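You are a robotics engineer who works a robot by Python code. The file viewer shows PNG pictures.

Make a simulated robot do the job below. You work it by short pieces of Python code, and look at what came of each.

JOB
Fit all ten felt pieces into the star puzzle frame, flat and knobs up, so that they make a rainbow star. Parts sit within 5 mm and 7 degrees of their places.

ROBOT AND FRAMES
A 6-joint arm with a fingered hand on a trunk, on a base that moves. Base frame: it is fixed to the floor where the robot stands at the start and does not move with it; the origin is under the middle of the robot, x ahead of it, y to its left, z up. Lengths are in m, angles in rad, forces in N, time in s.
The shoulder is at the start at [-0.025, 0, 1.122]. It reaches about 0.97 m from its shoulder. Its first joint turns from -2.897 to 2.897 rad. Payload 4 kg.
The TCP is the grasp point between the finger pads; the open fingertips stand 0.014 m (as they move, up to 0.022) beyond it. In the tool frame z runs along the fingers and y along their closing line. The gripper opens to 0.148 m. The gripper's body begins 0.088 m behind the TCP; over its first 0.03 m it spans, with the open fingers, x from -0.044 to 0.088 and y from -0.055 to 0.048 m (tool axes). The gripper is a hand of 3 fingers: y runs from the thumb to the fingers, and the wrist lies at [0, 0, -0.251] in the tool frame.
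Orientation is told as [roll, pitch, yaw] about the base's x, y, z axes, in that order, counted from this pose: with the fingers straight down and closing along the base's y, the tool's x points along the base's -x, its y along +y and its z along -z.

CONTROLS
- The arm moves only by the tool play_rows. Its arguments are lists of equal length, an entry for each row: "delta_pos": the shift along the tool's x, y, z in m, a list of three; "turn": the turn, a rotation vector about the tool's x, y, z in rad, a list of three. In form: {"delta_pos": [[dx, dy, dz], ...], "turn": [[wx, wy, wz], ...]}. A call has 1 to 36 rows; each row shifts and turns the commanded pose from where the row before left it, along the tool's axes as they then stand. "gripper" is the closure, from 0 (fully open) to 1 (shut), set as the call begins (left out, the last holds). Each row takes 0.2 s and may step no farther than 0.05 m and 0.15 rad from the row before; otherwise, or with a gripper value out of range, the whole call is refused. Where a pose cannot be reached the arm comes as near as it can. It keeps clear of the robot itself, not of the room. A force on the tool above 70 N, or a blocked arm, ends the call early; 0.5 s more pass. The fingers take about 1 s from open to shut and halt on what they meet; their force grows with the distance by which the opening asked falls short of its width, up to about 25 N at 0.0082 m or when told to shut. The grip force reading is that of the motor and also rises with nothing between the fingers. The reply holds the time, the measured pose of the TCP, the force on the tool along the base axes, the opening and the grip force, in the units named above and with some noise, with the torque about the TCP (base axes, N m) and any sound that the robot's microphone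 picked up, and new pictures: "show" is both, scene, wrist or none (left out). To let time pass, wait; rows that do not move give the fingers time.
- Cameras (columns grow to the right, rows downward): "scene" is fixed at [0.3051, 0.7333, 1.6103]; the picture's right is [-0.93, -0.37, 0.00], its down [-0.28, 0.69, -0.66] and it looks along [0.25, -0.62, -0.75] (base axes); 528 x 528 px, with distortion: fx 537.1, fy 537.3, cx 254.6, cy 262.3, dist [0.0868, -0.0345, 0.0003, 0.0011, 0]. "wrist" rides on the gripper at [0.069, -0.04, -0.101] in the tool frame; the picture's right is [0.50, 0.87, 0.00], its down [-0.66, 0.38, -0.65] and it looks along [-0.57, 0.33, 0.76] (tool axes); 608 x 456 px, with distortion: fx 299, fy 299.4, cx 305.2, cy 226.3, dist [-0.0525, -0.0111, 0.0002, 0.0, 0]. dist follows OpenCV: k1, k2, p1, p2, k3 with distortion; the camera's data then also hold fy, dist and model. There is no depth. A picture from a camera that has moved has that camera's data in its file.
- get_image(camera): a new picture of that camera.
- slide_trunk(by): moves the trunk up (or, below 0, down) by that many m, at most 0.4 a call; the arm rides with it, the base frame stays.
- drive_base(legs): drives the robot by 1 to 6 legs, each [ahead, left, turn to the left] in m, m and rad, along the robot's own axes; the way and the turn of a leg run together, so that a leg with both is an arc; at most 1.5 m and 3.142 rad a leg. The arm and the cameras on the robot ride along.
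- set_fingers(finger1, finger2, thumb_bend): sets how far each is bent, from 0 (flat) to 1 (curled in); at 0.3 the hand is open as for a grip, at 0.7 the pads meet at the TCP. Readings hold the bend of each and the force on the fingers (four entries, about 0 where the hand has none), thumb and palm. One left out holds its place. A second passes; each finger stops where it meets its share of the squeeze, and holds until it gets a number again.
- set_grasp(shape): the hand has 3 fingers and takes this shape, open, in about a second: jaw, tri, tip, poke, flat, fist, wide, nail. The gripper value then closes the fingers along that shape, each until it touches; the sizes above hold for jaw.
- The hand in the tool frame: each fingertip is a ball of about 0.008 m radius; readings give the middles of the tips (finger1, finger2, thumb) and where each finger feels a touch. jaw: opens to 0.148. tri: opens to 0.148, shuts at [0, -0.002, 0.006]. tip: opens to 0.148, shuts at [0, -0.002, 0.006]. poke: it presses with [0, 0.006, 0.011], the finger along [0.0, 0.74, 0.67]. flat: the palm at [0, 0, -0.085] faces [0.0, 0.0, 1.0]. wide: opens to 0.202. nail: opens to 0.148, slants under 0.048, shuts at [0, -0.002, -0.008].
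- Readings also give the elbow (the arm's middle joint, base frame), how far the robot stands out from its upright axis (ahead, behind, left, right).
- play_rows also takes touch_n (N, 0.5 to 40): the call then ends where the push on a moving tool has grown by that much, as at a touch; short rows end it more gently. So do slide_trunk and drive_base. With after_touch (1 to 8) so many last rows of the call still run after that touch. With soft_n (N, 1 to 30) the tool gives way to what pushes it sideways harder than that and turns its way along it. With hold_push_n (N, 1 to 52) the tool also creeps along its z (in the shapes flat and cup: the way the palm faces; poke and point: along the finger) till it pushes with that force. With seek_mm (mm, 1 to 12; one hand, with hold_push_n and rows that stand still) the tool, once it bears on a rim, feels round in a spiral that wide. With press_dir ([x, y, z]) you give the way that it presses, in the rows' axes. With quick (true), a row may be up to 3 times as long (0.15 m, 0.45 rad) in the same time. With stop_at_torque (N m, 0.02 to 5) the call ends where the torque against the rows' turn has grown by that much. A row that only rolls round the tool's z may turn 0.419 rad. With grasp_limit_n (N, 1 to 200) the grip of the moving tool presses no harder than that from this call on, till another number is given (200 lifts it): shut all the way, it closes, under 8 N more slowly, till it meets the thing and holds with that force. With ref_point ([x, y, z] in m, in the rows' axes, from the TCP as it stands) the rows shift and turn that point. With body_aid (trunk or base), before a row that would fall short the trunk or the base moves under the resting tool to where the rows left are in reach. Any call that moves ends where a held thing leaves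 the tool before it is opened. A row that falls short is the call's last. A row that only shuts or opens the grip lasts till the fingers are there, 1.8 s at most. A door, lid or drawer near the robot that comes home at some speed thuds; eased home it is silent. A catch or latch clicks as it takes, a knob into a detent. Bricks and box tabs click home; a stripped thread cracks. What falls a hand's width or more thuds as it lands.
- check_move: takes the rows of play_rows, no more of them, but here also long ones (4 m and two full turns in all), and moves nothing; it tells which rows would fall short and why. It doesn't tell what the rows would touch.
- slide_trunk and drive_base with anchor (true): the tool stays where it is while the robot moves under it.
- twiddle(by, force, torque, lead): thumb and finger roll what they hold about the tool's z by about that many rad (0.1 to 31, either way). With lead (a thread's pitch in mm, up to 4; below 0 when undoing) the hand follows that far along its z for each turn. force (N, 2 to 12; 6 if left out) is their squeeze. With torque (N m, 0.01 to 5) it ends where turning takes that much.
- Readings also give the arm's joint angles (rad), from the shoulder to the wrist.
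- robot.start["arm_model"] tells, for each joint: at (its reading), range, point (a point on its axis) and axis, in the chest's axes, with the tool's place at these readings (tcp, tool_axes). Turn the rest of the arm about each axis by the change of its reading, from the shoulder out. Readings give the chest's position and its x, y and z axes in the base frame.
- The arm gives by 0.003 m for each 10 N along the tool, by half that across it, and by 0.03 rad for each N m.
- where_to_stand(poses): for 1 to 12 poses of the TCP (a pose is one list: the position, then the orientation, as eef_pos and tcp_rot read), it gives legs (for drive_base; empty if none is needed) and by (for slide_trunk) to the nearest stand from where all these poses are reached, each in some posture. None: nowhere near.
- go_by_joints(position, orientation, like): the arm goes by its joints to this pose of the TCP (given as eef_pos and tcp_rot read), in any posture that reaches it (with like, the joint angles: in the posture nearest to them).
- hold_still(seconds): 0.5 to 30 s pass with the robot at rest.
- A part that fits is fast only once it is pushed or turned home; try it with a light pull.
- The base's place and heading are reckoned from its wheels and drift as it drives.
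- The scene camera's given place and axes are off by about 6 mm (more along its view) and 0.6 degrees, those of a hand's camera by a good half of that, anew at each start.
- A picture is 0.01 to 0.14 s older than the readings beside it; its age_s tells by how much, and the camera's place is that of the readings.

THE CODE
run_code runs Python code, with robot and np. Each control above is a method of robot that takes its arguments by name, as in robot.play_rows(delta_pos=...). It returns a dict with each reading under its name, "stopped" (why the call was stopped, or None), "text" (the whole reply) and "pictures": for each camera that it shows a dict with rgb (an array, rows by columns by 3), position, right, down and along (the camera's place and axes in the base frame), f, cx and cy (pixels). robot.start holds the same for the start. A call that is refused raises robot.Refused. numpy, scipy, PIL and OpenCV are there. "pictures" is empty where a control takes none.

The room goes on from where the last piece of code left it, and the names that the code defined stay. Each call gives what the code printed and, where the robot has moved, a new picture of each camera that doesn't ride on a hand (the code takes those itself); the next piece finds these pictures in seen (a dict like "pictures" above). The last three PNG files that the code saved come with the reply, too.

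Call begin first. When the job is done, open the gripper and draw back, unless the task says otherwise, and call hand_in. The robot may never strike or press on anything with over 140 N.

Request:
begin()

```text
The code runs in /workdir/runs/start0.
time: 0.0
eef_pos: [0.3305, -0.2455, 1.0542]
tcp_rot: [0.001, 0.0, 0.001]
force: [-0.4, -0.2, -0.1]
ft_torque: [0.01, -0.01, 0.01]
grip_width: 0.148
grasp_force: 0.0
shape: jaw
bend: [0.3, 0.3, 0.3]
finger forces: [0.0, 0.0, 0.0, 0.0, 0.0, 0.0]
fingertips: [[0.0711, 0.0408, 0.0056], [-0.0701, 0.0404, 0.0066], [0.0004, -0.0819, 0.0054]]
joint angles: [0.644, 0.141, 0.0, 1.943, 0.099, 0.951, -2.269]
elbow: [0.0961, -0.0561, 1.4731]
trunk travel left (down, up): [-0.272, 0.045]
robot x, y, heading: [-0.0034, 0.0014, -0.006]
stands out: [0.413, 0.28, 0.337, 0.337]
chest position: [-0.0552, 0.0006, 1.1251]
chest axes: [[0.9908, 0.0, -0.1355], [0.0, 1.0, 0.0], [0.1355, 0.0, 0.9908]]
at 0 s; pictures: scene
```

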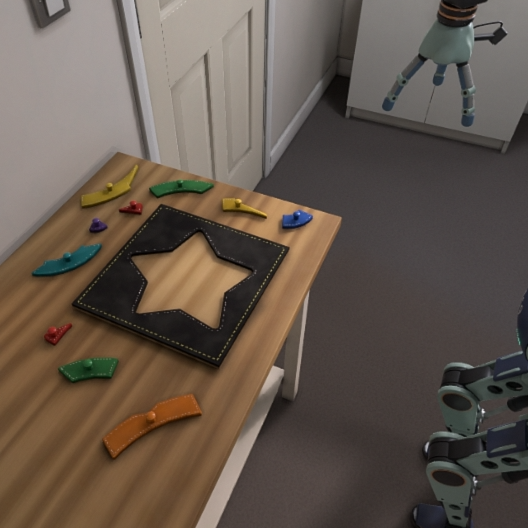

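```python
import numpy as np, cv2, os
from PIL import Image
print(os.getcwd())
s=robot.start
for k,v in s.items():
    if k not in('pictures','text'): print(k,v)
for k,v in s['pictures'].items():
    print(k,{a:(b if a!='rgb' else b.shape) for a,b in v.items()})
im=s['pictures']['scene']['rgb']
Image.fromarray(im[130:480,10:360]).resize((1400,1400),Image.BICUBIC).save('s.png')
r=robot.get_image(camera='wrist')
print({a:(b if a!='rgb' else b.shape) for a,b in r['pictures']['wrist'].items()})
Image.fromarray(r['pictures']['wrist']['rgb']).save('w.png')
```

```text
/workdir/runs/start0
stopped None
time 0.0
eef_pos [0.3305, -0.2455, 1.0542]
tcp_rot [0.001, 0.0, 0.001]
force [-0.4, -0.2, -0.1]
ft_torque [0.01, -0.01, 0.01]
grip_width 0.148
grasp_force 0.0
shape jaw
bend [0.3, 0.3, 0.3]
finger forces [0.0, 0.0, 0.0, 0.0, 0.0, 0.0]
fingertips [[0.0711, 0.0408, 0.0056], [-0.0701, 0.0404, 0.0066], [0.0004, -0.0819, 0.0054]]
joint angles [0.644, 0.141, 0.0, 1.943, 0.099, 0.951, -2.269]
elbow [0.0961, -0.0561, 1.4731]
trunk travel left (down, up) [-0.272, 0.045]
robot x, y, heading [-0.0034, 0.0014, -0.006]
stands out [0.413, 0.28, 0.337, 0.337]
chest position [-0.0552, 0.0006, 1.1251]
chest axes [[0.9908, 0.0, -0.1355], [0.0, 1.0, 0.0], [0.1355, 0.0, 0.9908]]
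arm_model {'at': [0.64455, 0.1412, 0.0, 1.9429, 0.10036, 0.95086, -2.26945], 'range': [[-2.86234, 2.86234], [-1.46608, 2.05949], [0.0, 0.0], [0.03491, 2.56563], [-2.86234, 2.86234], [-2.00713, 2.00713], [-3.00197, 3.00197]], 'point': [[0.03, 0.0, -0.1675], [0.03, 0.0, 0.0], [0.0426, -0.0095, 0.1112], [0.1022, -0.0543, 0.3653], [0.1942, -0.1234, 0.3441], [0.3578, -0.2464, 0.2287], [0.3673, -0.2464, 0.1594]], 'axis': [[0.0, 0.0, -1.0], [0.6008, 0.7994, 0.0], [0.0, 0.0, 0.0], [0.6008, 0.7994, 0.0], [0.6964, -0.5234, -0.4911], [0.6371, 0.7658, 0.0872], [0.1357, 0.0, -0.9908]], 'slides': [False, False, False, False, False, False, False], 'tcp': [0.3918, -0.2464, -0.0196], 'tool_axes': [[-0.9908, -0.0001, -0.1357], [-0.0001, 1.0, 0.0], [0.1357, 0.0, -0.9908]]}
scene {'position': array([0.3051, 0.7333, 1.6103]), 'right': array([-0.9279, -0.3728,  0.    ]), 'down': array([-0.2785,  0.6933, -0.6647]), 'along': array([ 0.2478, -0.6168, -0.7471]), 'f': 537.1, 'cx': 254.6, 'cy': 262.3, 'fy': 537.3, 'dist': array([ 0.0868, -0.0345,  0.0003,  0.0011,  0.    ]), 'model': 'radial', 'age_s': 0.065, 'rgb': (528, 528, 3)}
wrist {'position': array([ 0.2626, -0.2858,  1.1534]), 'right': array([-5.007e-01,  8.657e-01, -8.000e-04]), 'down': array([0.6549, 0.3794, 0.6535]), 'along': array([ 0.566 ,  0.3267, -0.757 ]), 'f': 299.0, 'cx': 305.2, 'cy': 226.3, 'fy': 299.4, 'dist': array([-0.0525, -0.0111,  0.0002,  0.    ,  0.    ]), 'model': 'radial', 'age_s': 0.03, 'rgb': (456, 608, 3)}
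{'position': array([ 0.2626, -0.2858,  1.1534]), 'right': array([-5.007e-01,  8.657e-01, -8.000e-04]), 'down': array([0.6549, 0.3794, 0.6535]), 'along': array([ 0.566 ,  0.3267, -0.757 ]), 'f': 299.0, 'cx': 305.2, 'cy': 226.3, 'fy': 299.4, 'dist': array([-0.0525, -0.0111,  0.0002,  0.    ,  0.    ]), 'model': 'radial', 'age_s': 0.03, 'rgb': (456, 608, 3)}
at 0 s; pictures: s.png, w.png
```

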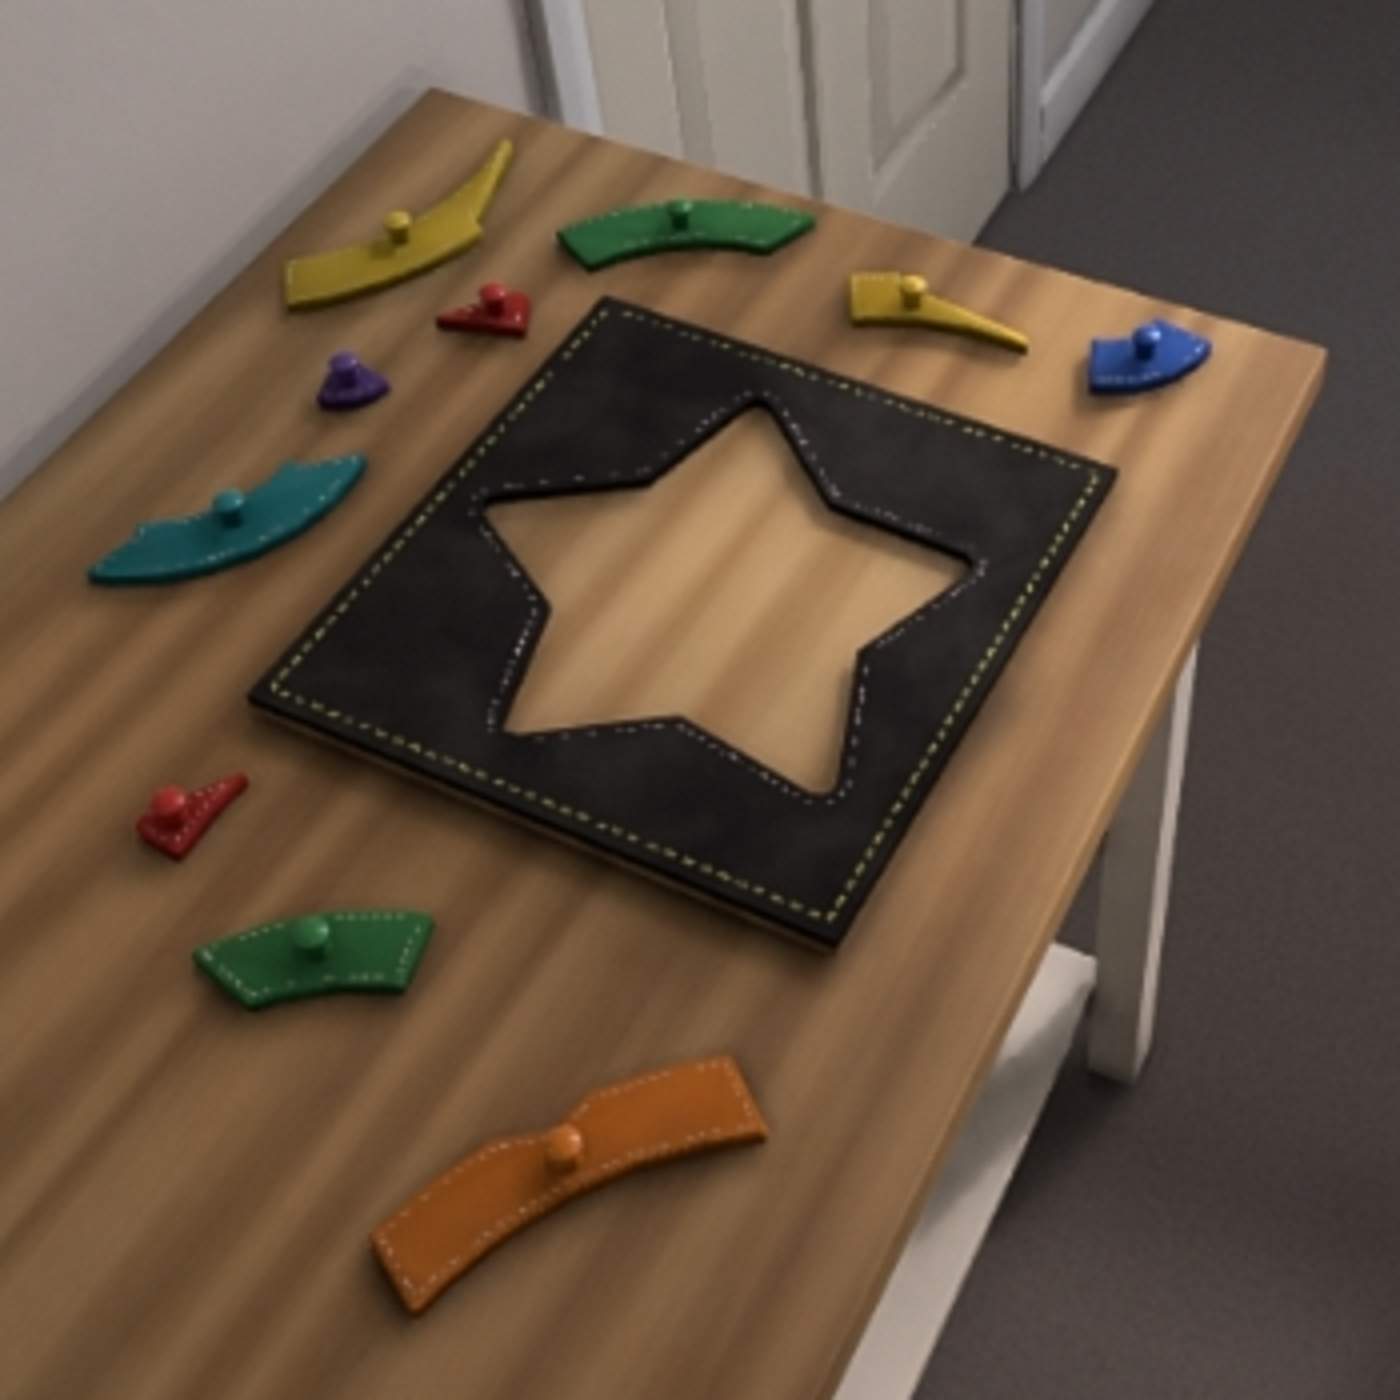

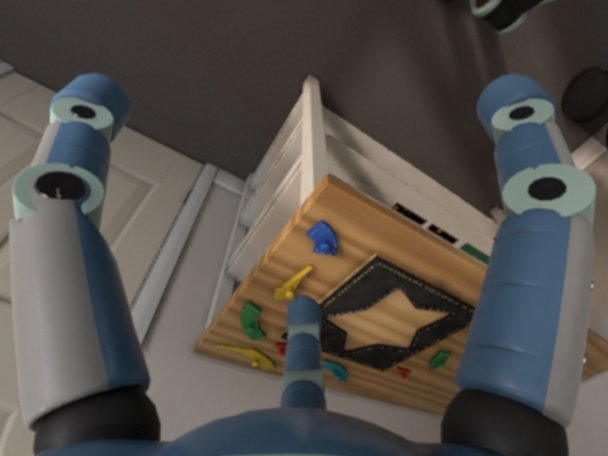

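```python
from scipy.spatial.transform import Rotation as Rot
def K_of(c): return np.array([[c['f'],0,c['cx']],[0,c['fy'],c['cy']],[0,0,1.]])
def Rc(c): return np.stack([c['right'],c['down'],c['along']],1)
def rays(c,uv):
    uv=np.array(uv,float).reshape(-1,1,2)
    n=cv2.undistortPointsIter(uv,K_of(c),np.array(c['dist'],float),None,None,(3,40,1e-9)).reshape(-1,2)
    d=np.c_[n,np.ones(len(n))]@Rc(c).T
    return d/np.linalg.norm(d,axis=1,keepdims=True)
def onz(c,uv,z):
    d=rays(c,uv);p=np.array(c['position'])
    return p+d*((z-p[2])/d[:,2])[:,None]
def proj(c,P):
    P=np.array(P,float).reshape(-1,3)
    q=(P-np.array(c['position']))@Rc(c)
    x=q[:,0]/q[:,2];y=q[:,1]/q[:,2];r2=x*x+y*y
    k1,k2,p1,p2,k3=c['dist']
    f=1+k1*r2+k2*r2*r2+k3*r2**3
    xd=x*f+2*p1*x*y+p2*(r2+2*x*x);yd=y*f+p1*(r2+2*y*y)+2*p2*x*y
    return np.c_[c['f']*xd+c['cx'],c['fy']*yd+c['cy']]
def tri(obs):
    A=np.zeros((3,3));b=np.zeros(3)
    for c,uv in obs:
        d=rays(c,uv)[0];M=np.eye(3)-np.outer(d,d);A+=M;b+=M@np.array(c['position'])
    P=np.linalg.solve(A,b)
    return P,[np.round(proj(c,P)[0]-uv,1) for c,uv in obs]
sc=s['pictures']['scene'];w0=r['pictures']['wrist']
print(tri([(sc,(341,217)),(w0,(328,175))]))
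print(tri([(sc,(289,247)),(w0,(377,255))]))
print(tri([(sc,(118,152)),(w0,(195,347))]))
```

```text
(array([ 0.44668657, -0.14555761,  0.7806224 ]), [array([2. , 1.5]), array([-2.4,  3. ])])
(array([0.52091589, 0.00265485, 0.80342619]), [array([0.6, 0.6]), array([-0.7,  0.8])])
(array([ 1.03510294, -0.16613056,  0.78292756]), [array([-0.1, -0.5]), array([ 0.3, -0.4])])
at 0 s; pictures: none, as the robot has not moved
```

```python
def ortho(c,z,x0,x1,y0,y1,res=0.001,img=None):
    # picture: up = +x, left = +y
    xs=np.arange(x1,x0,-res);ys=np.arange(y1,y0,-res)
    X,Y=np.meshgrid(xs,ys,indexing='ij')
    P=np.c_[X.ravel(),Y.ravel(),np.full(X.size,z)]
    uv=proj(c,P).astype(np.float32)
    q=(P-np.array(c['position']))@Rc(c)
    bad=(q[:,2]<=0)|(np.hypot(q[:,0],q[:,1])>1.6*q[:,2])
    uv[bad]=-100
    return cv2.remap(c['rgb'] if img is None else img,uv[:,0].reshape(X.shape),uv[:,1].reshape(X.shape),cv2.INTER_CUBIC)
def grid(o,x0,x1,y0,y1,res,step=0.05):
    o=o.copy()
    for x in np.arange(np.ceil(x0/step)*step,x1,step):
        r_=int(round((x1-x)/res));cv2.line(o,(0,r_),(12,r_),(255,255,255),1);cv2.putText(o,'%.2f'%x,(14,r_+4),0,0.4,(255,255,255),1)
        for y in np.arange(np.ceil(y0/step)*step,y1,step):
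            cv2.circle(o,(int(round((y1-y)/res)),r_),1,(255,255,255),-1)
    for y in np.arange(np.ceil(y0/step)*step,y1,step):
        c_=int(round((y1-y)/res));cv2.line(o,(c_,0),(c_,12),(255,255,255),1);cv2.putText(o,'%.2f'%y,(c_-15,26),0,0.4,(255,255,255),1)
    return o
B=(0.38,1.1,-0.22,0.75)
Image.fromarray(grid(ortho(sc,0.79,*B,res=0.0007),*B,0.0007)).save('o.png')
```

```text
at 0 s; pictures: o.png
```

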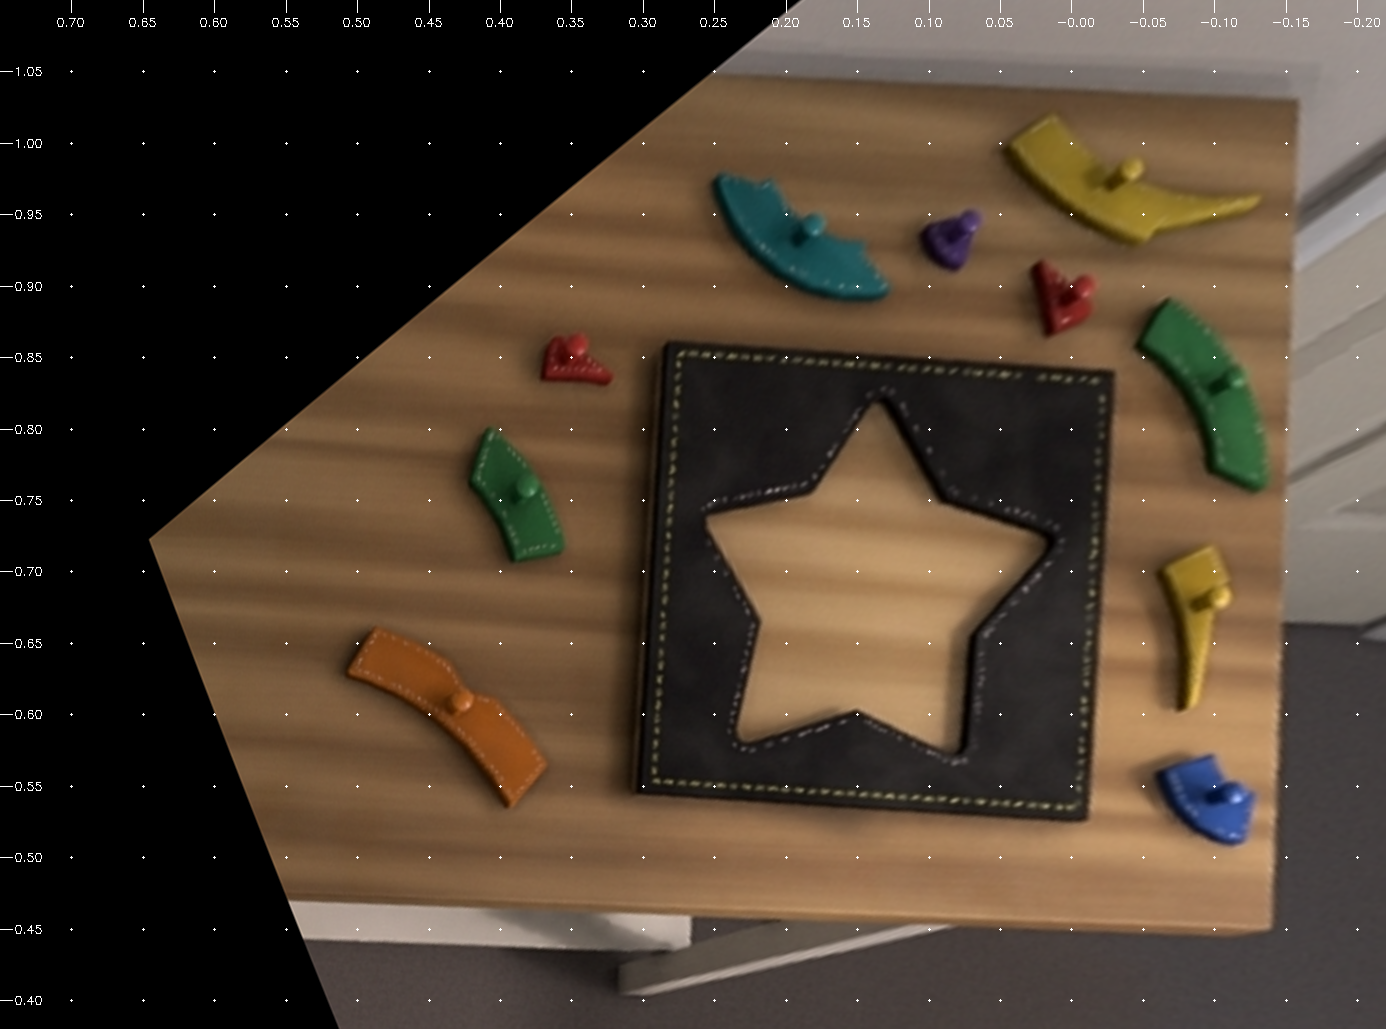

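```python
knobs0=dict(orange=(0.60,0.435),greenS=(0.75,0.39),red1=(0.845,0.355),teal=(0.93,0.19),purple=(0.93,0.08),red2=(0.89,0.0),yellowL=(0.97,-0.03),greenL=(0.825,-0.10),yellowS=(0.675,-0.09),blue=(0.535,-0.10))
for k,p in knobs0.items():
    r=robot.where_to_stand(poses=[[p[0],p[1],0.80,0,0,0],[p[0],p[1],0.88,0,0,0]])
    print(k,r['text'] if 'text' in r else r)
r=robot.where_to_stand(poses=[[p[0],p[1],0.80,0,0,0] for p in knobs0.values()]);print(r)
```

```text
orange legs: [[0.15, 0.15, 0.0]]
by: 0.0
greenS legs: [[0.225, 0.225, 0.0]]
by: 0.0
red1 legs: [[0.225, 0.3, 0.0]]
by: 0.0
teal legs: [[0.675, -0.45, 0.0], [0.0, 0.0, -1.047]]
by: -0.1
purple legs: [[0.675, -0.45, 0.0]]
by: 0.0
red2 legs: [[0.6, -0.45, 0.0]]
by: 0.0
yellowL legs: [[0.6, -0.45, 0.0]]
by: 0.0
greenL legs: [[0.45, -0.45, 0.0]]
by: 0.0
yellowS legs: [[0.15, 0.0, 0.0]]
by: 0.0
blue legs: []
by: 0.0
{'stopped': None, 'text': 'legs: None\nby: None', 'legs': None, 'by': None, 'pictures': {}}
at 0 s; pictures: scene
```

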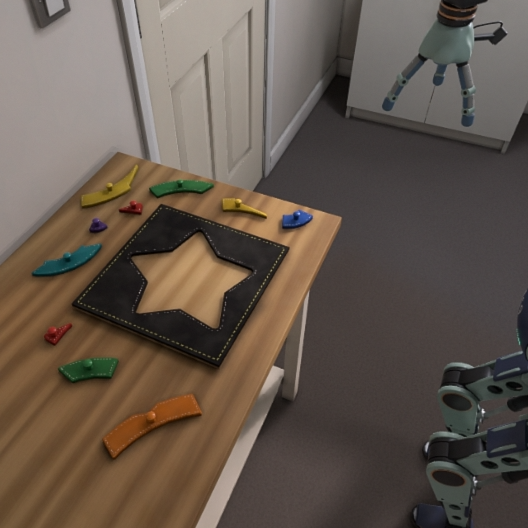

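```python
R0=np.diag([-1.,1,-1])
def Rof(rpy): return Rot.from_euler('xyz',rpy).as_matrix()@R0
def rpy_of(R): return Rot.from_matrix(R@R0).as_euler('xyz')
last=dict(robot.start)
def upd(r):
    global last
    if 'eef_pos' in r: last=r
    return r
def pose(r=None):
    r=r or last
    return np.array(r['eef_pos']),Rof(r['tcp_rot'])
def mkrows(p0,Ra,p1,Rb,step=0.04,astep=0.13,nmin=1):
    rv=Rot.from_matrix(Ra.T@Rb).as_rotvec()
    n=int(max(nmin,np.ceil(np.linalg.norm(p1-p0)/step),np.ceil(np.linalg.norm(rv)/astep)))
    dp=[];tn=[];R=Ra.copy()
    for i in range(n):
        dp.append((R.T@(p1-p0)/n).tolist());tn.append((rv/n).tolist())
        R=R@Rot.from_rotvec(rv/n).as_matrix()
    return dp,tn
def brief(r):
    print('t',r.get('time'),'pos',r.get('eef_pos'),'rot',r.get('tcp_rot'),'F',r.get('force'),'w',r.get('grip_width'),'gf',r.get('grasp_force'),'stopped',r.get('stopped'))
def move(p,R=None,step=0.04,astep=0.13,check=True,quiet=False,**kw):
    p0,Ra=pose()
    R=Ra if R is None else R
    p=np.array(p,float)
    dp,tn=mkrows(p0,Ra,p,R,step,astep)
    while len(dp):
        if check:
            c=robot.check_move(delta_pos=dp[:36],turn=tn[:36])
            if not ok_check(c):
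                print('CHECK:',c['text']);return None
        r=upd(robot.play_rows(delta_pos=dp[:36],turn=tn[:36],**kw))
        dp=dp[36:];tn=tn[36:]
        if r['stopped']: break
    if not quiet: brief(r)
    return r
p0,Ra=pose()
dp,tn=mkrows(p0,Ra,p0,Rof([0,0,1.8]))
print(robot.check_move(delta_pos=dp,turn=tn))
dp,tn=mkrows(p0,Ra,p0+[0.6,0,0],Rof([0,0,0]))
print(robot.check_move(delta_pos=dp,turn=tn))
```

```text
{'stopped': None, 'text': 'would fall short: row 7, 8, 9, 10, 11, 12, 13, 14 (row 7: joint 6 at its end (1 is at the shoulder); short by 0.002 m and 0.14 rad; another posture of the arm reaches the last pose; with body_aid the robot looks for a place from which the rows are in reach)\nfingertips at the last pose, as now bent (base frame): [[0.307, -0.325, 1.047], [0.274, -0.186, 1.047], [0.41, -0.228, 1.048]]', 'would fall short': 'row 7, 8, 9, 10, 11, 12, 13, 14 (row 7: joint 6 at its end (1 is at the shoulder); short by 0.002 m and 0.14 rad; another posture of the arm reaches the last pose; with body_aid the robot looks for a place from which the rows are in reach)', 'fingertips at the last pose, as now bent (base frame)': [[0.307, -0.325, 1.047], [0.274, -0.186, 1.047], [0.41, -0.228, 1.048]], 'pictures': {}}
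{'stopped': None, 'text': 'would fall short: row 8, 9, 10, 11, 12, 13, 14, 15 (row 8: the arm is stretched; short by 0.02 m and 0.0 rad; no clear posture reaches the last pose from here; it does with the base 0.45 m ahead and 0.0 to the left; with body_aid the robot looks for a place from which the rows are in reach)\nfingertips at the last pose, as now bent (base frame): [[0.859, -0.205, 1.048], [1.001, -0.205, 1.048], [0.93, -0.328, 1.048]]', 'would fall short': 'row 8, 9, 10, 11, 12, 13, 14, 15 (row 8: the arm is stretched; short by 0.02 m and 0.0 rad; no clear posture reaches the last pose from here; it does with the base 0.45 m ahead and 0.0 to the left; with body_aid the robot looks for a place from which the rows are in reach)', 'fingertips at the last pose, as now bent (base frame)': [[0.859, -0.205, 1.048], [1.001, -0.205, 1.048], [0.93, -0.328, 1.048]], 'pictures': {}}
at 0 s; pictures: scene
```

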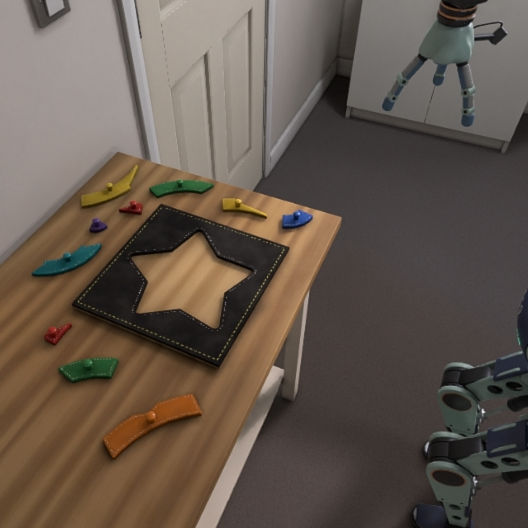

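```python
def ok_check(c):
    w=c.get('would fall short')
    return (w is None) or str(w).startswith('no') or w==[] 
p0,Ra=pose(robot.start)
cam_t=Ra.T@(np.array(w0['position'])-p0);cam_R=Ra.T@Rc(w0)
print(cam_t,cam_R)
def Rcam(az,tilt):
    # camera looks toward azimuth az, tilt from straight down; keeps hand's natural roll
    h=np.array([np.cos(az),np.sin(az),0]);al=np.sin(tilt)*h+np.cos(tilt)*np.array([0,0,-1.])
    right=np.array([-np.sin(az),np.cos(az),0]);down=np.cross(al,right)
    M=np.stack([right,down,al],1)@cam_R.T
    u,_,vt=np.linalg.svd(M);return u@vt
R1=Rcam(np.radians(-60),np.radians(10))
print(rpy_of(R1))
dp,tn=mkrows(p0,Ra,p0+[-0.02,0.05,0],R1)
c=robot.check_move(delta_pos=dp,turn=tn);print(c)
```

```text
[ 0.06794027 -0.04013286 -0.09924018] [[ 0.49983405 -0.65527907 -0.56632642]
 [ 0.86619903  0.37939822  0.32537667]
 [ 0.0016662  -0.65312093  0.75732576]]
[-0.28801242  0.45996746 -1.63891424]
{'stopped': None, 'text': 'every row is in reach\nfingertips at the last pose, as now bent (base frame): [[0.353, -0.128, 1.069], [0.344, -0.255, 1.006], [0.23, -0.199, 1.069]]', 'every row is in reach': '', 'fingertips at the last pose, as now bent (base frame)': [[0.353, -0.128, 1.069], [0.344, -0.255, 1.006], [0.23, -0.199, 1.069]], 'pictures': {}}
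at 0 s; pictures: scene
```

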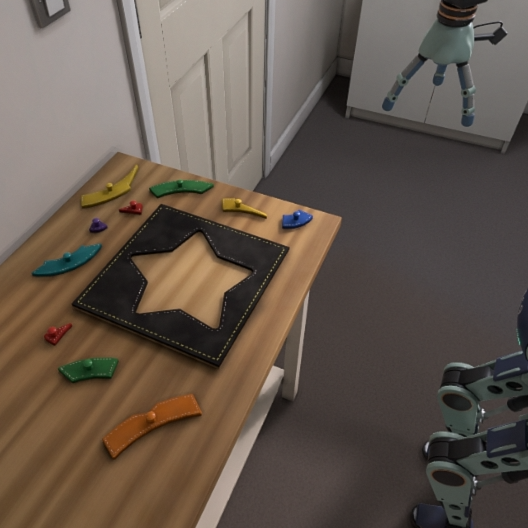

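```python
def wimg():
    r=robot.get_image(camera='wrist');c=r['pictures']['wrist'];return c
def save(im,n,k=1):
    I=Image.fromarray(im)
    if k!=1:I=I.resize((int(I.width*k),int(I.height*k)),Image.BICUBIC)
    I.save(n)
p=np.array([0.33,-0.245,1.054])
move(p,Rof([0,0,-2.2]));move(p,Rof([0,0,-4.4]))
print(last['joint angles'])
c1=wimg();save(c1['rgb'],'w.png',2)
```

```text
t 3.9 pos [0.3309, -0.247, 1.054] rot [0.005, -0.001, -2.202] F [0.6, -1.0, 0.0] w 0.148 gf 0.0 stopped None
t 7.8 pos [0.3304, -0.2443, 1.0528] rot [-0.001, -0.004, 1.884] F [0.1, 0.8, -0.3] w 0.148 gf 0.0 stopped None
[0.642, 0.141, 0.0, 1.946, 0.103, 0.951, 2.131]
at 8 s; pictures: scene, w.png
```

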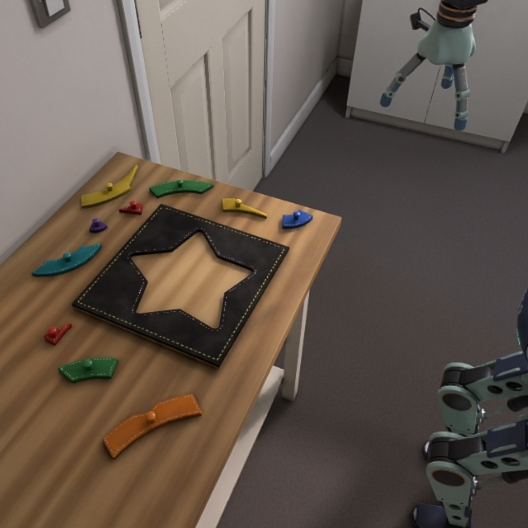

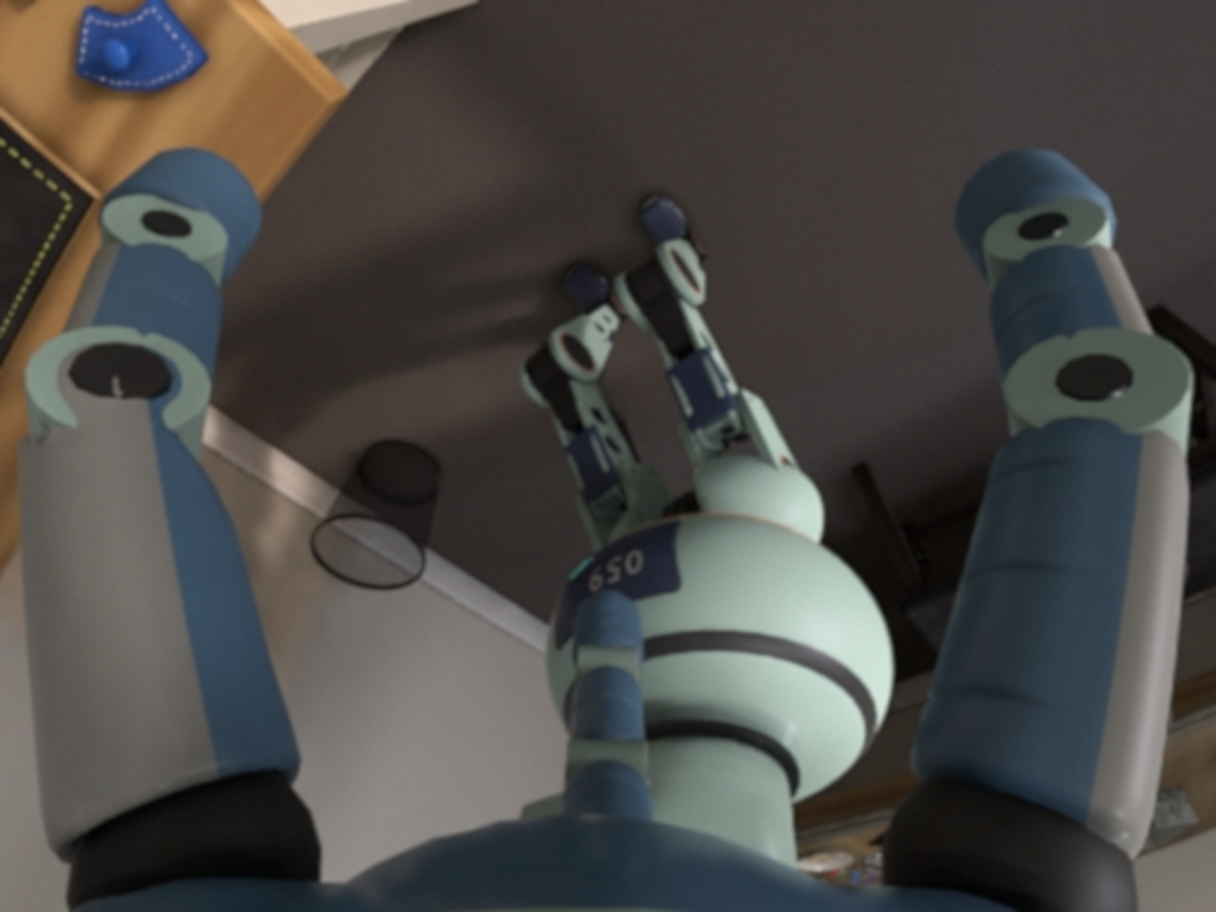

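```python
sc2=seen['scene']
print('R knee side',tri([(c1,(325,140)),(sc2,(455,385))]))
print('L knee side',tri([(c1,(275,182)),(sc2,(447,470))]))
print('toe R',onz(c1,[(326,97)],0.03),'toe L',onz(c1,[(288,131)],0.03), onz(sc2,[(413,515)],0.03))
print('leg foot',onz(sc2,[(293,400),(283,397)],0.0))
# torso: sphere silhouettes
from scipy.optimize import least_squares
pts=np.array([(547,640),(575,565),(640,525),(730,513),(820,545),(875,600),(893,670),(870,740)])/2
d=rays(c1,pts);o=np.array(c1['position'])
def f(x):
    cc=np.array([x[0],0,x[1]]);return np.linalg.norm(np.cross(d,cc-o),axis=1)-x[2]
x=least_squares(f,[-0.05,0.9,0.15]);print(x.x,x.fun.round(3))
save(np.ascontiguousarray(w0['rgb'][60:300,260:500]),'w.png',4)
```

```text
R knee side (array([ 0.08884942, -0.09289498,  0.37241565]), [array([-0.5, -0.4]), array([ 0.7, -0. ])])
L knee side (array([0.07463982, 0.12064565, 0.34912592]), [array([0., 0.]), array([-0.1, -0. ])])
toe R [[ 0.08128965 -0.11382983  0.03      ]] toe L [[0.08039537 0.07980036 0.03      ]] [[0.08400749 0.12434987 0.03      ]]
leg foot [[ 0.50017305 -0.08678371  0.        ]
 [ 0.53385742 -0.08452584  0.        ]]
[-0.08498744  0.84875343  0.164333  ] [ 0.     0.006 -0.005 -0.007  0.001  0.008  0.005 -0.009]
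at 8 s; pictures: w.png
```

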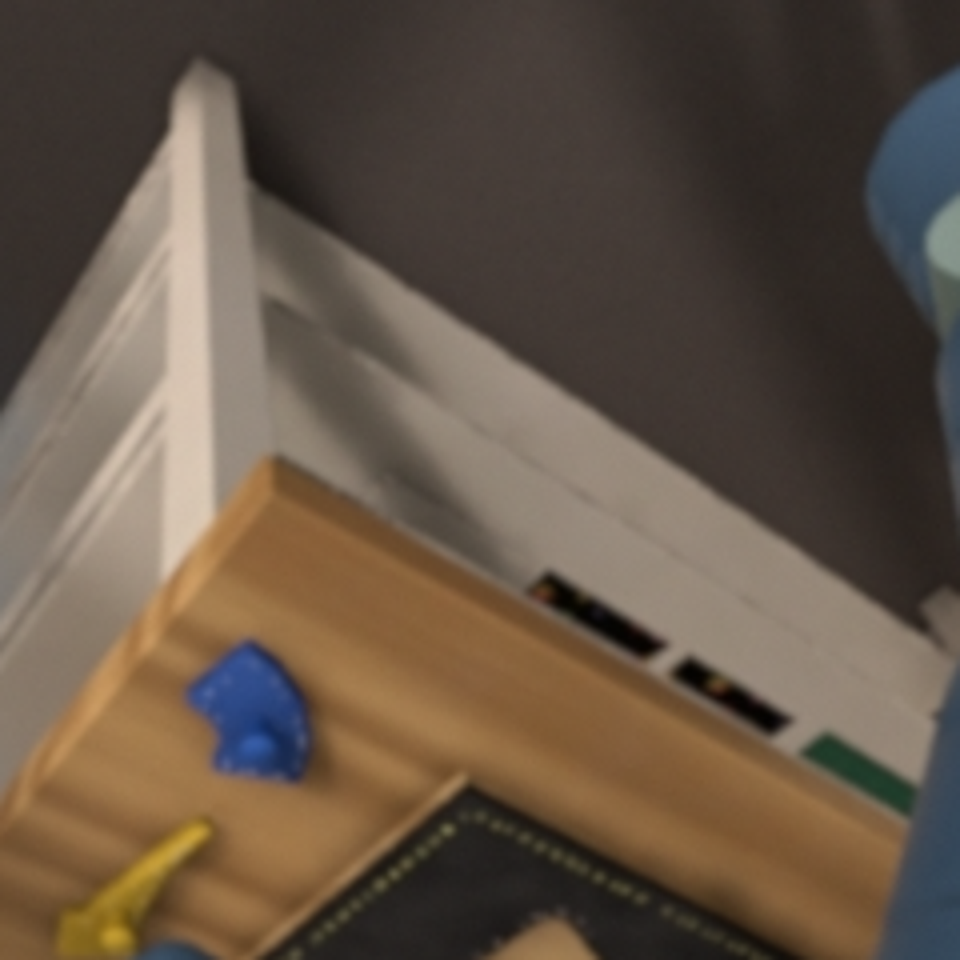

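```python
move(p,Rof([0,0,-2.2]));move(p,Rof([0,0,-0.9]))
def st(r=None):
    r=r or last
    for k in ['joint angles','trunk travel left (down, up)','robot x, y, heading','stands out','chest position','chest axes']: print(k,r.get(k))
st()
r=upd(robot.slide_trunk(by=-0.08));brief(r);st()
```

```text
t 11.5 pos [0.3293, -0.2462, 1.0561] rot [0.0, -0.003, -2.199] F [-0.2, -0.1, 0.4] w 0.148 gf 0.1 stopped None
t 13.8 pos [0.3308, -0.2432, 1.0538] rot [-0.006, 0.002, -0.899] F [-0.9, -1.3, 0.0] w 0.148 gf 0.1 stopped None
joint angles [0.637, 0.14, 0.0, 1.943, 0.093, 0.955, -1.36]
trunk travel left (down, up) [-0.272, 0.045]
robot x, y, heading [-0.0034, 0.0014, -0.006]
stands out [0.418, 0.28, 0.337, 0.307]
chest position [-0.0552, 0.0006, 1.1251]
chest axes [[0.9908, 0.0, -0.1356], [0.0, 1.0, 0.0], [0.1356, 0.0, 0.9908]]
t 15.3 pos [0.3314, -0.2434, 0.9734] rot [-0.007, 0.002, -0.903] F [0.2, 0.1, 0.6] w 0.148 gf 0.1 stopped None
joint angles [0.635, 0.122, 0.0, 1.909, 0.126, 0.969, -1.367]
trunk travel left (down, up) [-0.192, 0.125]
robot x, y, heading [-0.0034, 0.0014, -0.006]
stands out [0.418, 0.31, 0.337, 0.307]
chest position [-0.0674, -0.0004, 1.0467]
chest axes [[0.9833, 0.0, -0.1819], [0.0, 1.0, 0.0], [0.1819, 0.0, 0.9833]]
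at 15 s; pictures: scene
```

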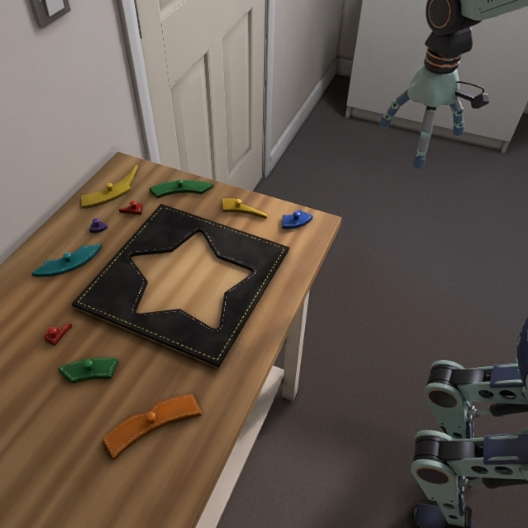

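```python
r=upd(robot.slide_trunk(by=0.08));brief(r)
r=upd(robot.drive_base(legs=[[0.2,0.06,0.0]]));brief(r);st()
```

```text
t 16.8 pos [0.3286, -0.2437, 1.0532] rot [-0.005, 0.003, -0.903] F [0.7, 0.1, 0.5] w 0.148 gf 0.0 stopped None
t 18.8 pos [0.529, -0.183, 1.0543] rot [-0.002, 0.001, -0.898] F [-0.3, -0.4, 0.2] w 0.148 gf 0.0 stopped None
joint angles [0.639, 0.14, 0.0, 1.946, 0.096, 0.953, -1.358]
trunk travel left (down, up) [-0.272, 0.045]
robot x, y, heading [0.1975, 0.0586, 0.003]
stands out [0.418, 0.28, 0.337, 0.307]
chest position [0.1441, 0.0591, 1.1257]
chest axes [[0.9907, 0.0028, -0.1361], [-0.0028, 1.0, -0.0002], [0.1361, 0.0006, 0.9907]]
at 19 s; pictures: scene
```

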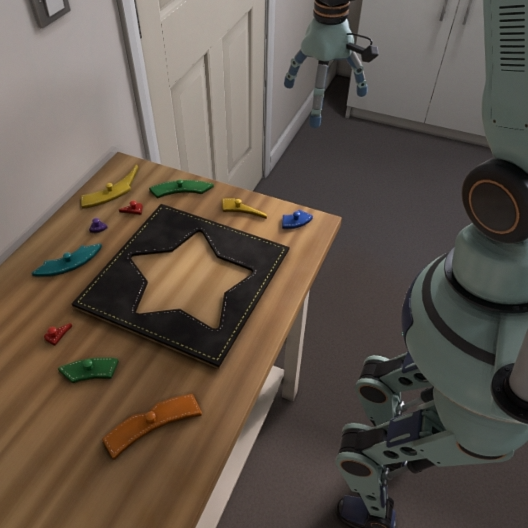

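```python
p=np.array([0.43,-0.30,1.054])
move(p,Rof([0,0,-2.9]));move(p,Rof([0,0,-4.9]))
print(last['joint angles'])
c2=wimg();save(c2['rgb'],'w.png',2)
```

```text
t 22.5 pos [0.4302, -0.3005, 1.0533] rot [0.001, -0.001, -2.904] F [0.1, -0.1, -0.1] w 0.148 gf 0.0 stopped None
t 26.0 pos [0.4302, -0.3001, 1.0545] rot [0.004, -0.001, 1.384] F [1.3, -0.5, 0.5] w 0.148 gf 0.1 stopped None
[1.004, 0.201, 0.0, 1.906, 0.138, 0.97, 2.251]
at 26 s; pictures: scene, w.png
```

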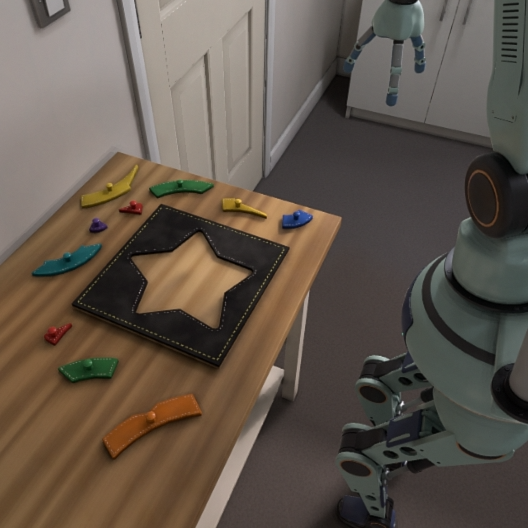

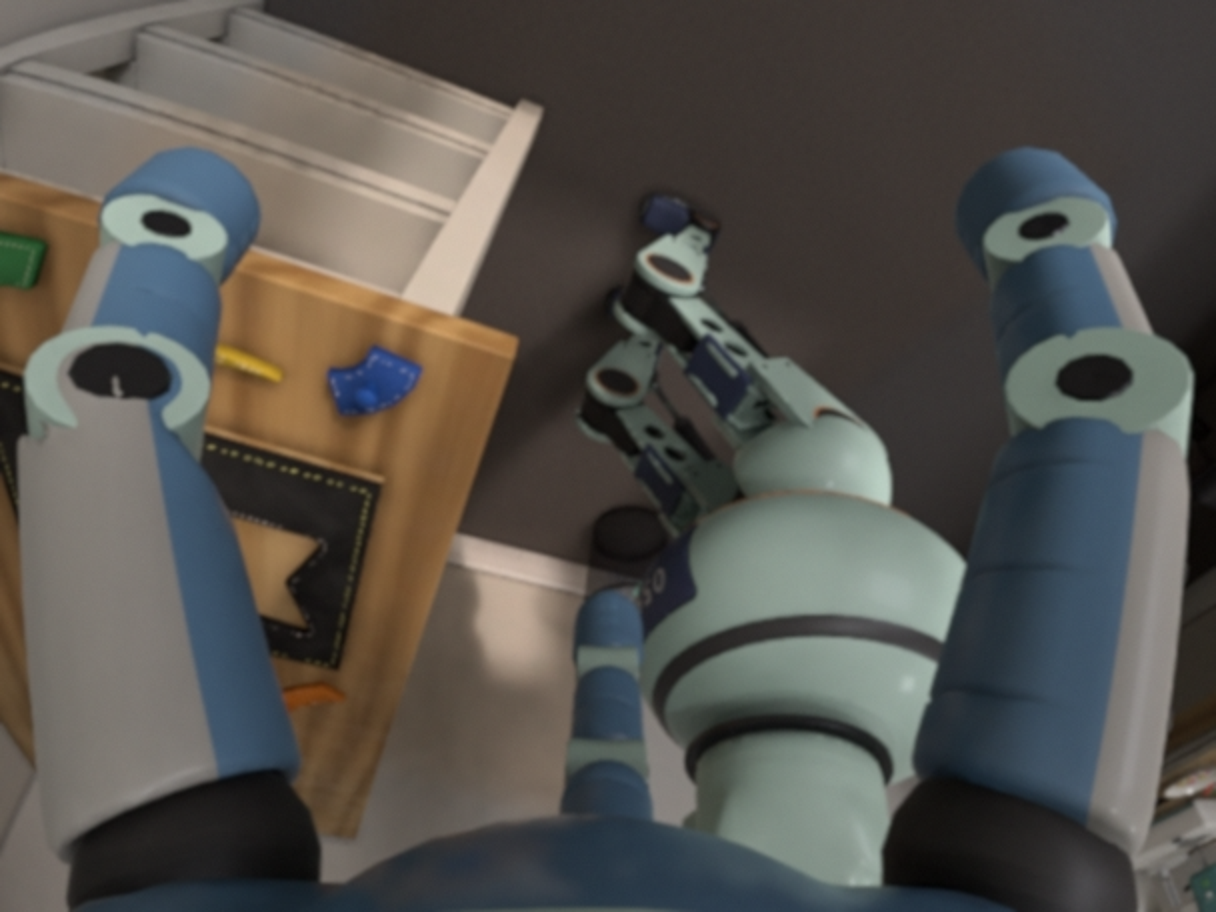

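```python
print('knees',onz(c2,np.array([(612,305),(576,420)])/2,0.38))
print('table corner',onz(c2,np.array([(518,340),(358,836)])/2,0.785))
print('leg',onz(c2,np.array([(545,108)])/2,0.0))
print('torso',onz(c2,np.array([(640,600),(645,680)])/2,0.85))
```

```text
knees [[ 0.32241933 -0.00343753  0.38      ]
 [ 0.30921695  0.21031942  0.38      ]]
table corner [[ 0.44634358 -0.15109218  0.785     ]
 [ 0.48970563  1.05775607  0.785     ]]
leg [[ 0.49102866 -0.13602964  0.        ]]
torso [[0.28890577 0.02306055 0.85      ]
 [0.23366884 0.15041675 0.85      ]]
at 26 s; pictures: none, as the robot has not moved
```

```python
r=upd(robot.drive_base(legs=[[0.095,0.0,0.0]]));brief(r);st()
c3=wimg();save(c3['rgb'],'w.png',2)
```

```text
t 30.5 pos [0.5168, -0.2999, 1.0543] rot [0.003, -0.001, 1.392] F [0.3, 0.2, -0.5] w 0.148 gf 0.0 stopped stopped in leg 1: the robot was blocked (the scanner: something stands in the base's way); the commanded pose is now the measured one
joint angles [1.004, 0.201, 0.0, 1.906, 0.138, 0.97, 2.25]
trunk travel left (down, up) [-0.272, 0.045]
robot x, y, heading [0.2839, 0.0613, 0.006]
stands out [0.322, 0.28, 0.337, 0.463]
chest position [0.2268, 0.0611, 1.1258]
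chest axes [[0.9907, 0.0062, -0.1356], [-0.0062, 1.0, 0.0], [0.1356, 0.0008, 0.9908]]
at 31 s; pictures: scene, w.png
```

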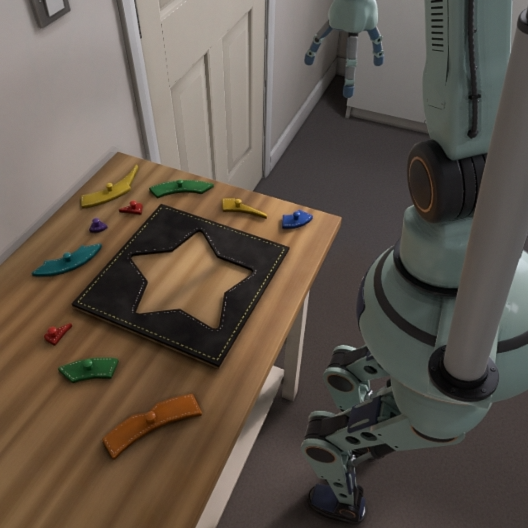

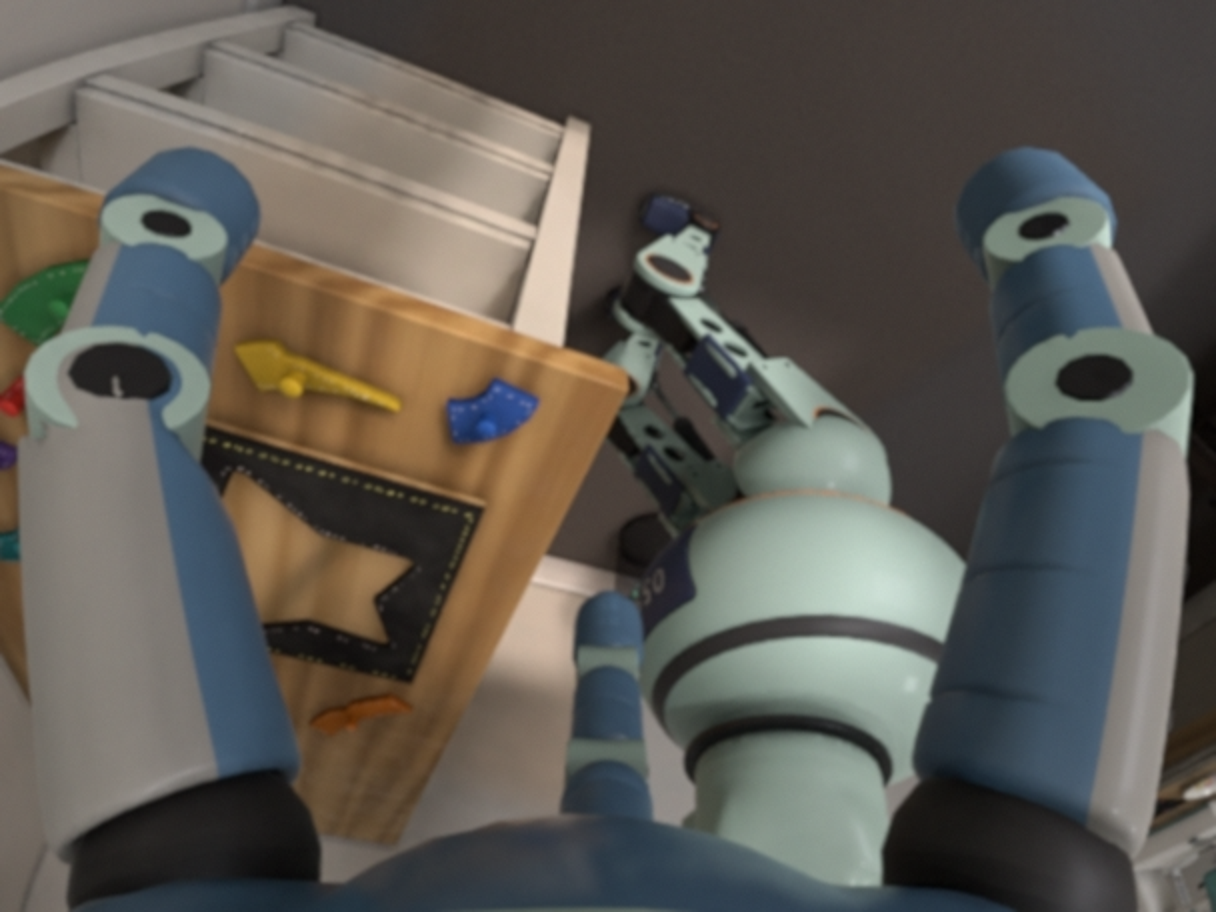

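```python
def campose(target,dist,az,tilt):
    R=Rcam(np.radians(az),np.radians(tilt))
    al=R@cam_R[:,2]
    cpos=np.array(target)-al*dist
    return cpos-R@cam_t,R
def shot(wait=0.5):
    r=upd(robot.hold_still(seconds=wait))
    g=robot.get_image(camera='wrist');c=g['pictures']['wrist']
    c['p'],c['R']=pose(g if 'eef_pos' in g else r)
    c['q']=(g if 'joint angles' in g else r)['joint angles']
    c['tips']=(g if 'fingertips' in g else r)['fingertips']
    return c
move([0.62,-0.1,1.05],Rof([0,0,-3.67]))
pp,RR=campose([0.69,0.14,0.79],0.30,180,0);print(pp,rpy_of(RR))
move(pp,RR);st()
V=[shot()];save(V[0]['rgb'],'w.png',2)
print(robot.get_image(camera='wrist').keys())
```

```text
t 33.0 pos [0.6202, -0.098, 1.0483] rot [0.007, 0.0, 2.616] F [0.2, 0.1, -0.5] w 0.148 gf 0.0 stopped None
[0.69505369 0.13903765 0.96333782] [-0.40580515  0.60203482  2.49002392]
CHECK: would fall short: row 5, 6, 7 (row 5: the arm can't take that pose from this posture; short by 0.003 m and 0.017 rad; another posture of the arm reaches the last pose; with body_aid the robot looks for a place from which the rows are in reach)
fingertips at the last pose, as now bent (base frame): [[0.73, 0.066, 0.988], [0.638, 0.138, 0.908], [0.731, 0.209, 0.989]]
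joint angles [0.447, 0.049, 0.0, 2.07, 0.068, 0.902, 1.618]
trunk travel left (down, up) [-0.272, 0.045]
robot x, y, heading [0.2839, 0.0613, 0.006]
stands out [0.445, 0.28, 0.337, 0.26]
chest position [0.2269, 0.0612, 1.1258]
chest axes [[0.9907, 0.0061, -0.1357], [-0.0062, 1.0, 0.0], [0.1357, 0.0009, 0.9907]]
dict_keys(['stopped', 'text', 'taken', 'pictures'])
at 33 s; pictures: scene, w.png
```

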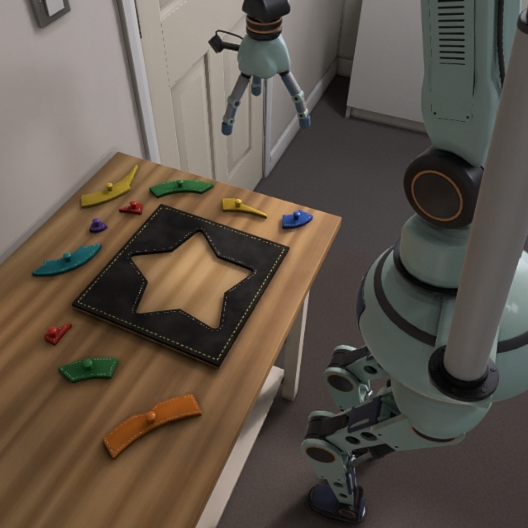

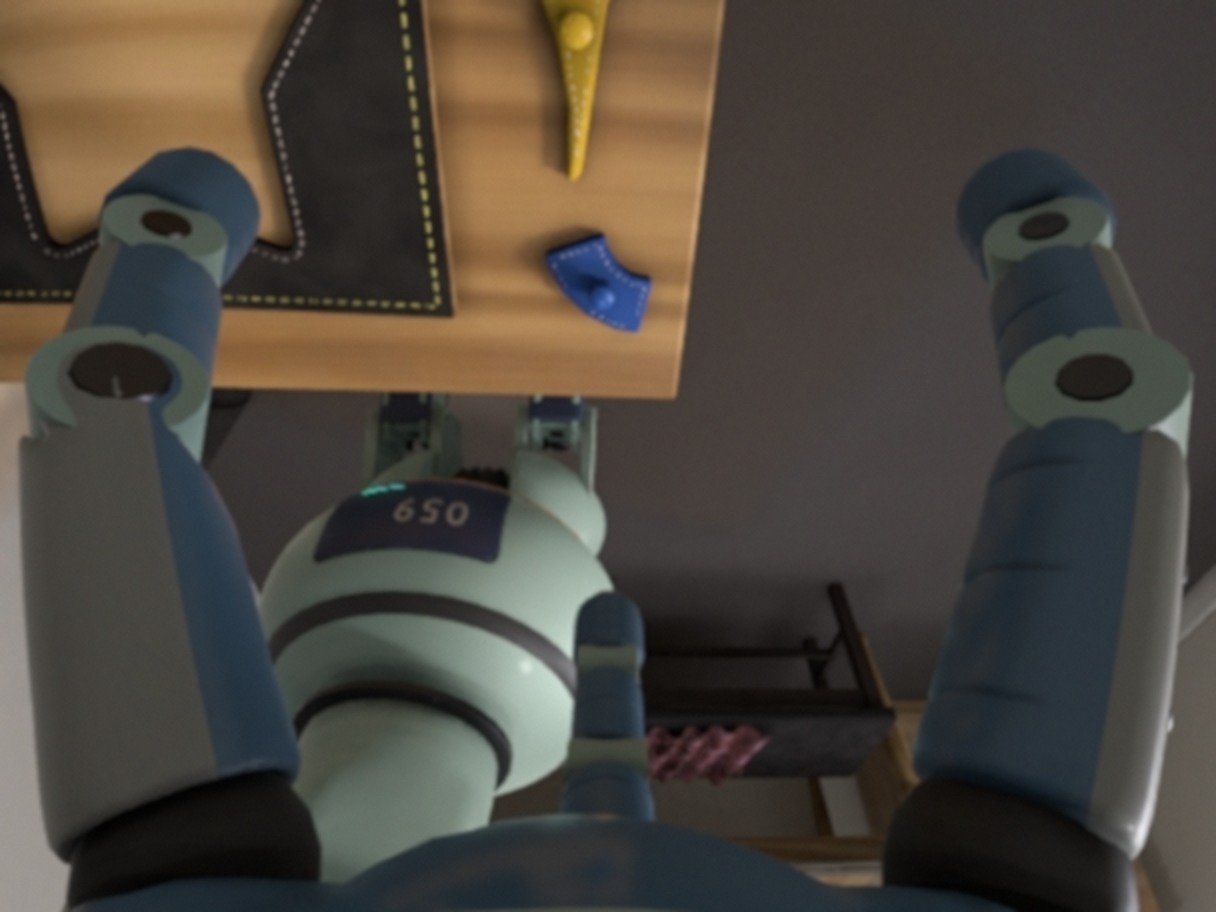

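```python
def campose(target,dist,az,tilt,row=150):
    R=Rcam(np.radians(az),np.radians(tilt))
    d=np.array([0,(row-226.3)/299.4,1]);d/=np.linalg.norm(d)
    al=R@cam_R@d
    cpos=np.array(target)-al*dist
    return cpos-R@cam_t,R
def yaw_now():
    # unwrapped yaw from the joints
    q=last['joint angles'];y=last['tcp_rot'][2]
    est=-1.625-q[6]-q[0]
    return y+2*np.pi*np.round((est-y)/(2*np.pi))
def goto(p,R,yaw=None,**kw):
    # move, unwinding the roll the way the wrist allows
    p0,Ra=pose();p=np.array(p,float)
    y0=yaw_now();e=rpy_of(R)
    if yaw is None:
        azm=np.arctan2(p[1]-0.061,p[0]-0.257);mid=-1.625+azm
        yaw=e[2]+2*np.pi*np.round((mid-e[2])/(2*np.pi))
    if abs(yaw-y0)>2.4:
        r=move((p0+p)/2,Rof([0,0,(y0+yaw)/2]),quiet=True,**{k:v for k,v in kw.items() if k!='quiet'})
        if r is None or r['stopped']: return r
    return move(p,R,**kw)
V=[]
for az,tilt,d in [(180,22,0.33),(-120,18,0.30),(-60,16,0.30),(0,16,0.30),(70,16,0.30)]:
    pp,RR=campose([0.69,0.14,0.79],d,az,tilt)
    r=goto(pp,RR)
    if r is not None: V.append(shot())
def montage(L,n=3,k=1):
    L=list(L)
    while len(L)%n:L.append(np.zeros_like(L[0]))
    return np.vstack([np.hstack(L[i:i+n]) for i in range(0,len(L),n)])
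save(montage([v['rgb'] for v in V]),'m.png')
```

```text
t 35.3 pos [0.6927, 0.1366, 0.9968] rot [-0.167, 0.289, 2.591] F [0.4, 0.2, 0.3] w 0.148 gf 0.0 stopped None
t 38.0 pos [0.684, 0.1276, 0.9696] rot [-0.201, 0.341, -2.65] F [0.2, -0.2, 0.1] w 0.148 gf 0.1 stopped None
t 40.7 pos [0.7013, 0.1223, 0.9672] rot [-0.233, 0.373, -1.616] F [-0.6, 0.5, 0.2] w 0.148 gf 0.1 stopped None
t 43.3 pos [0.7106, 0.1422, 0.9671] rot [-0.223, 0.376, -0.565] F [-0.4, 0.4, 0.6] w 0.148 gf 0.1 stopped None
t 46.3 pos [0.6972, 0.1597, 0.9655] rot [-0.231, 0.374, 0.656] F [-0.2, -0.5, -0.8] w 0.148 gf 0.1 stopped None
at 47 s; pictures: scene, m.png
```

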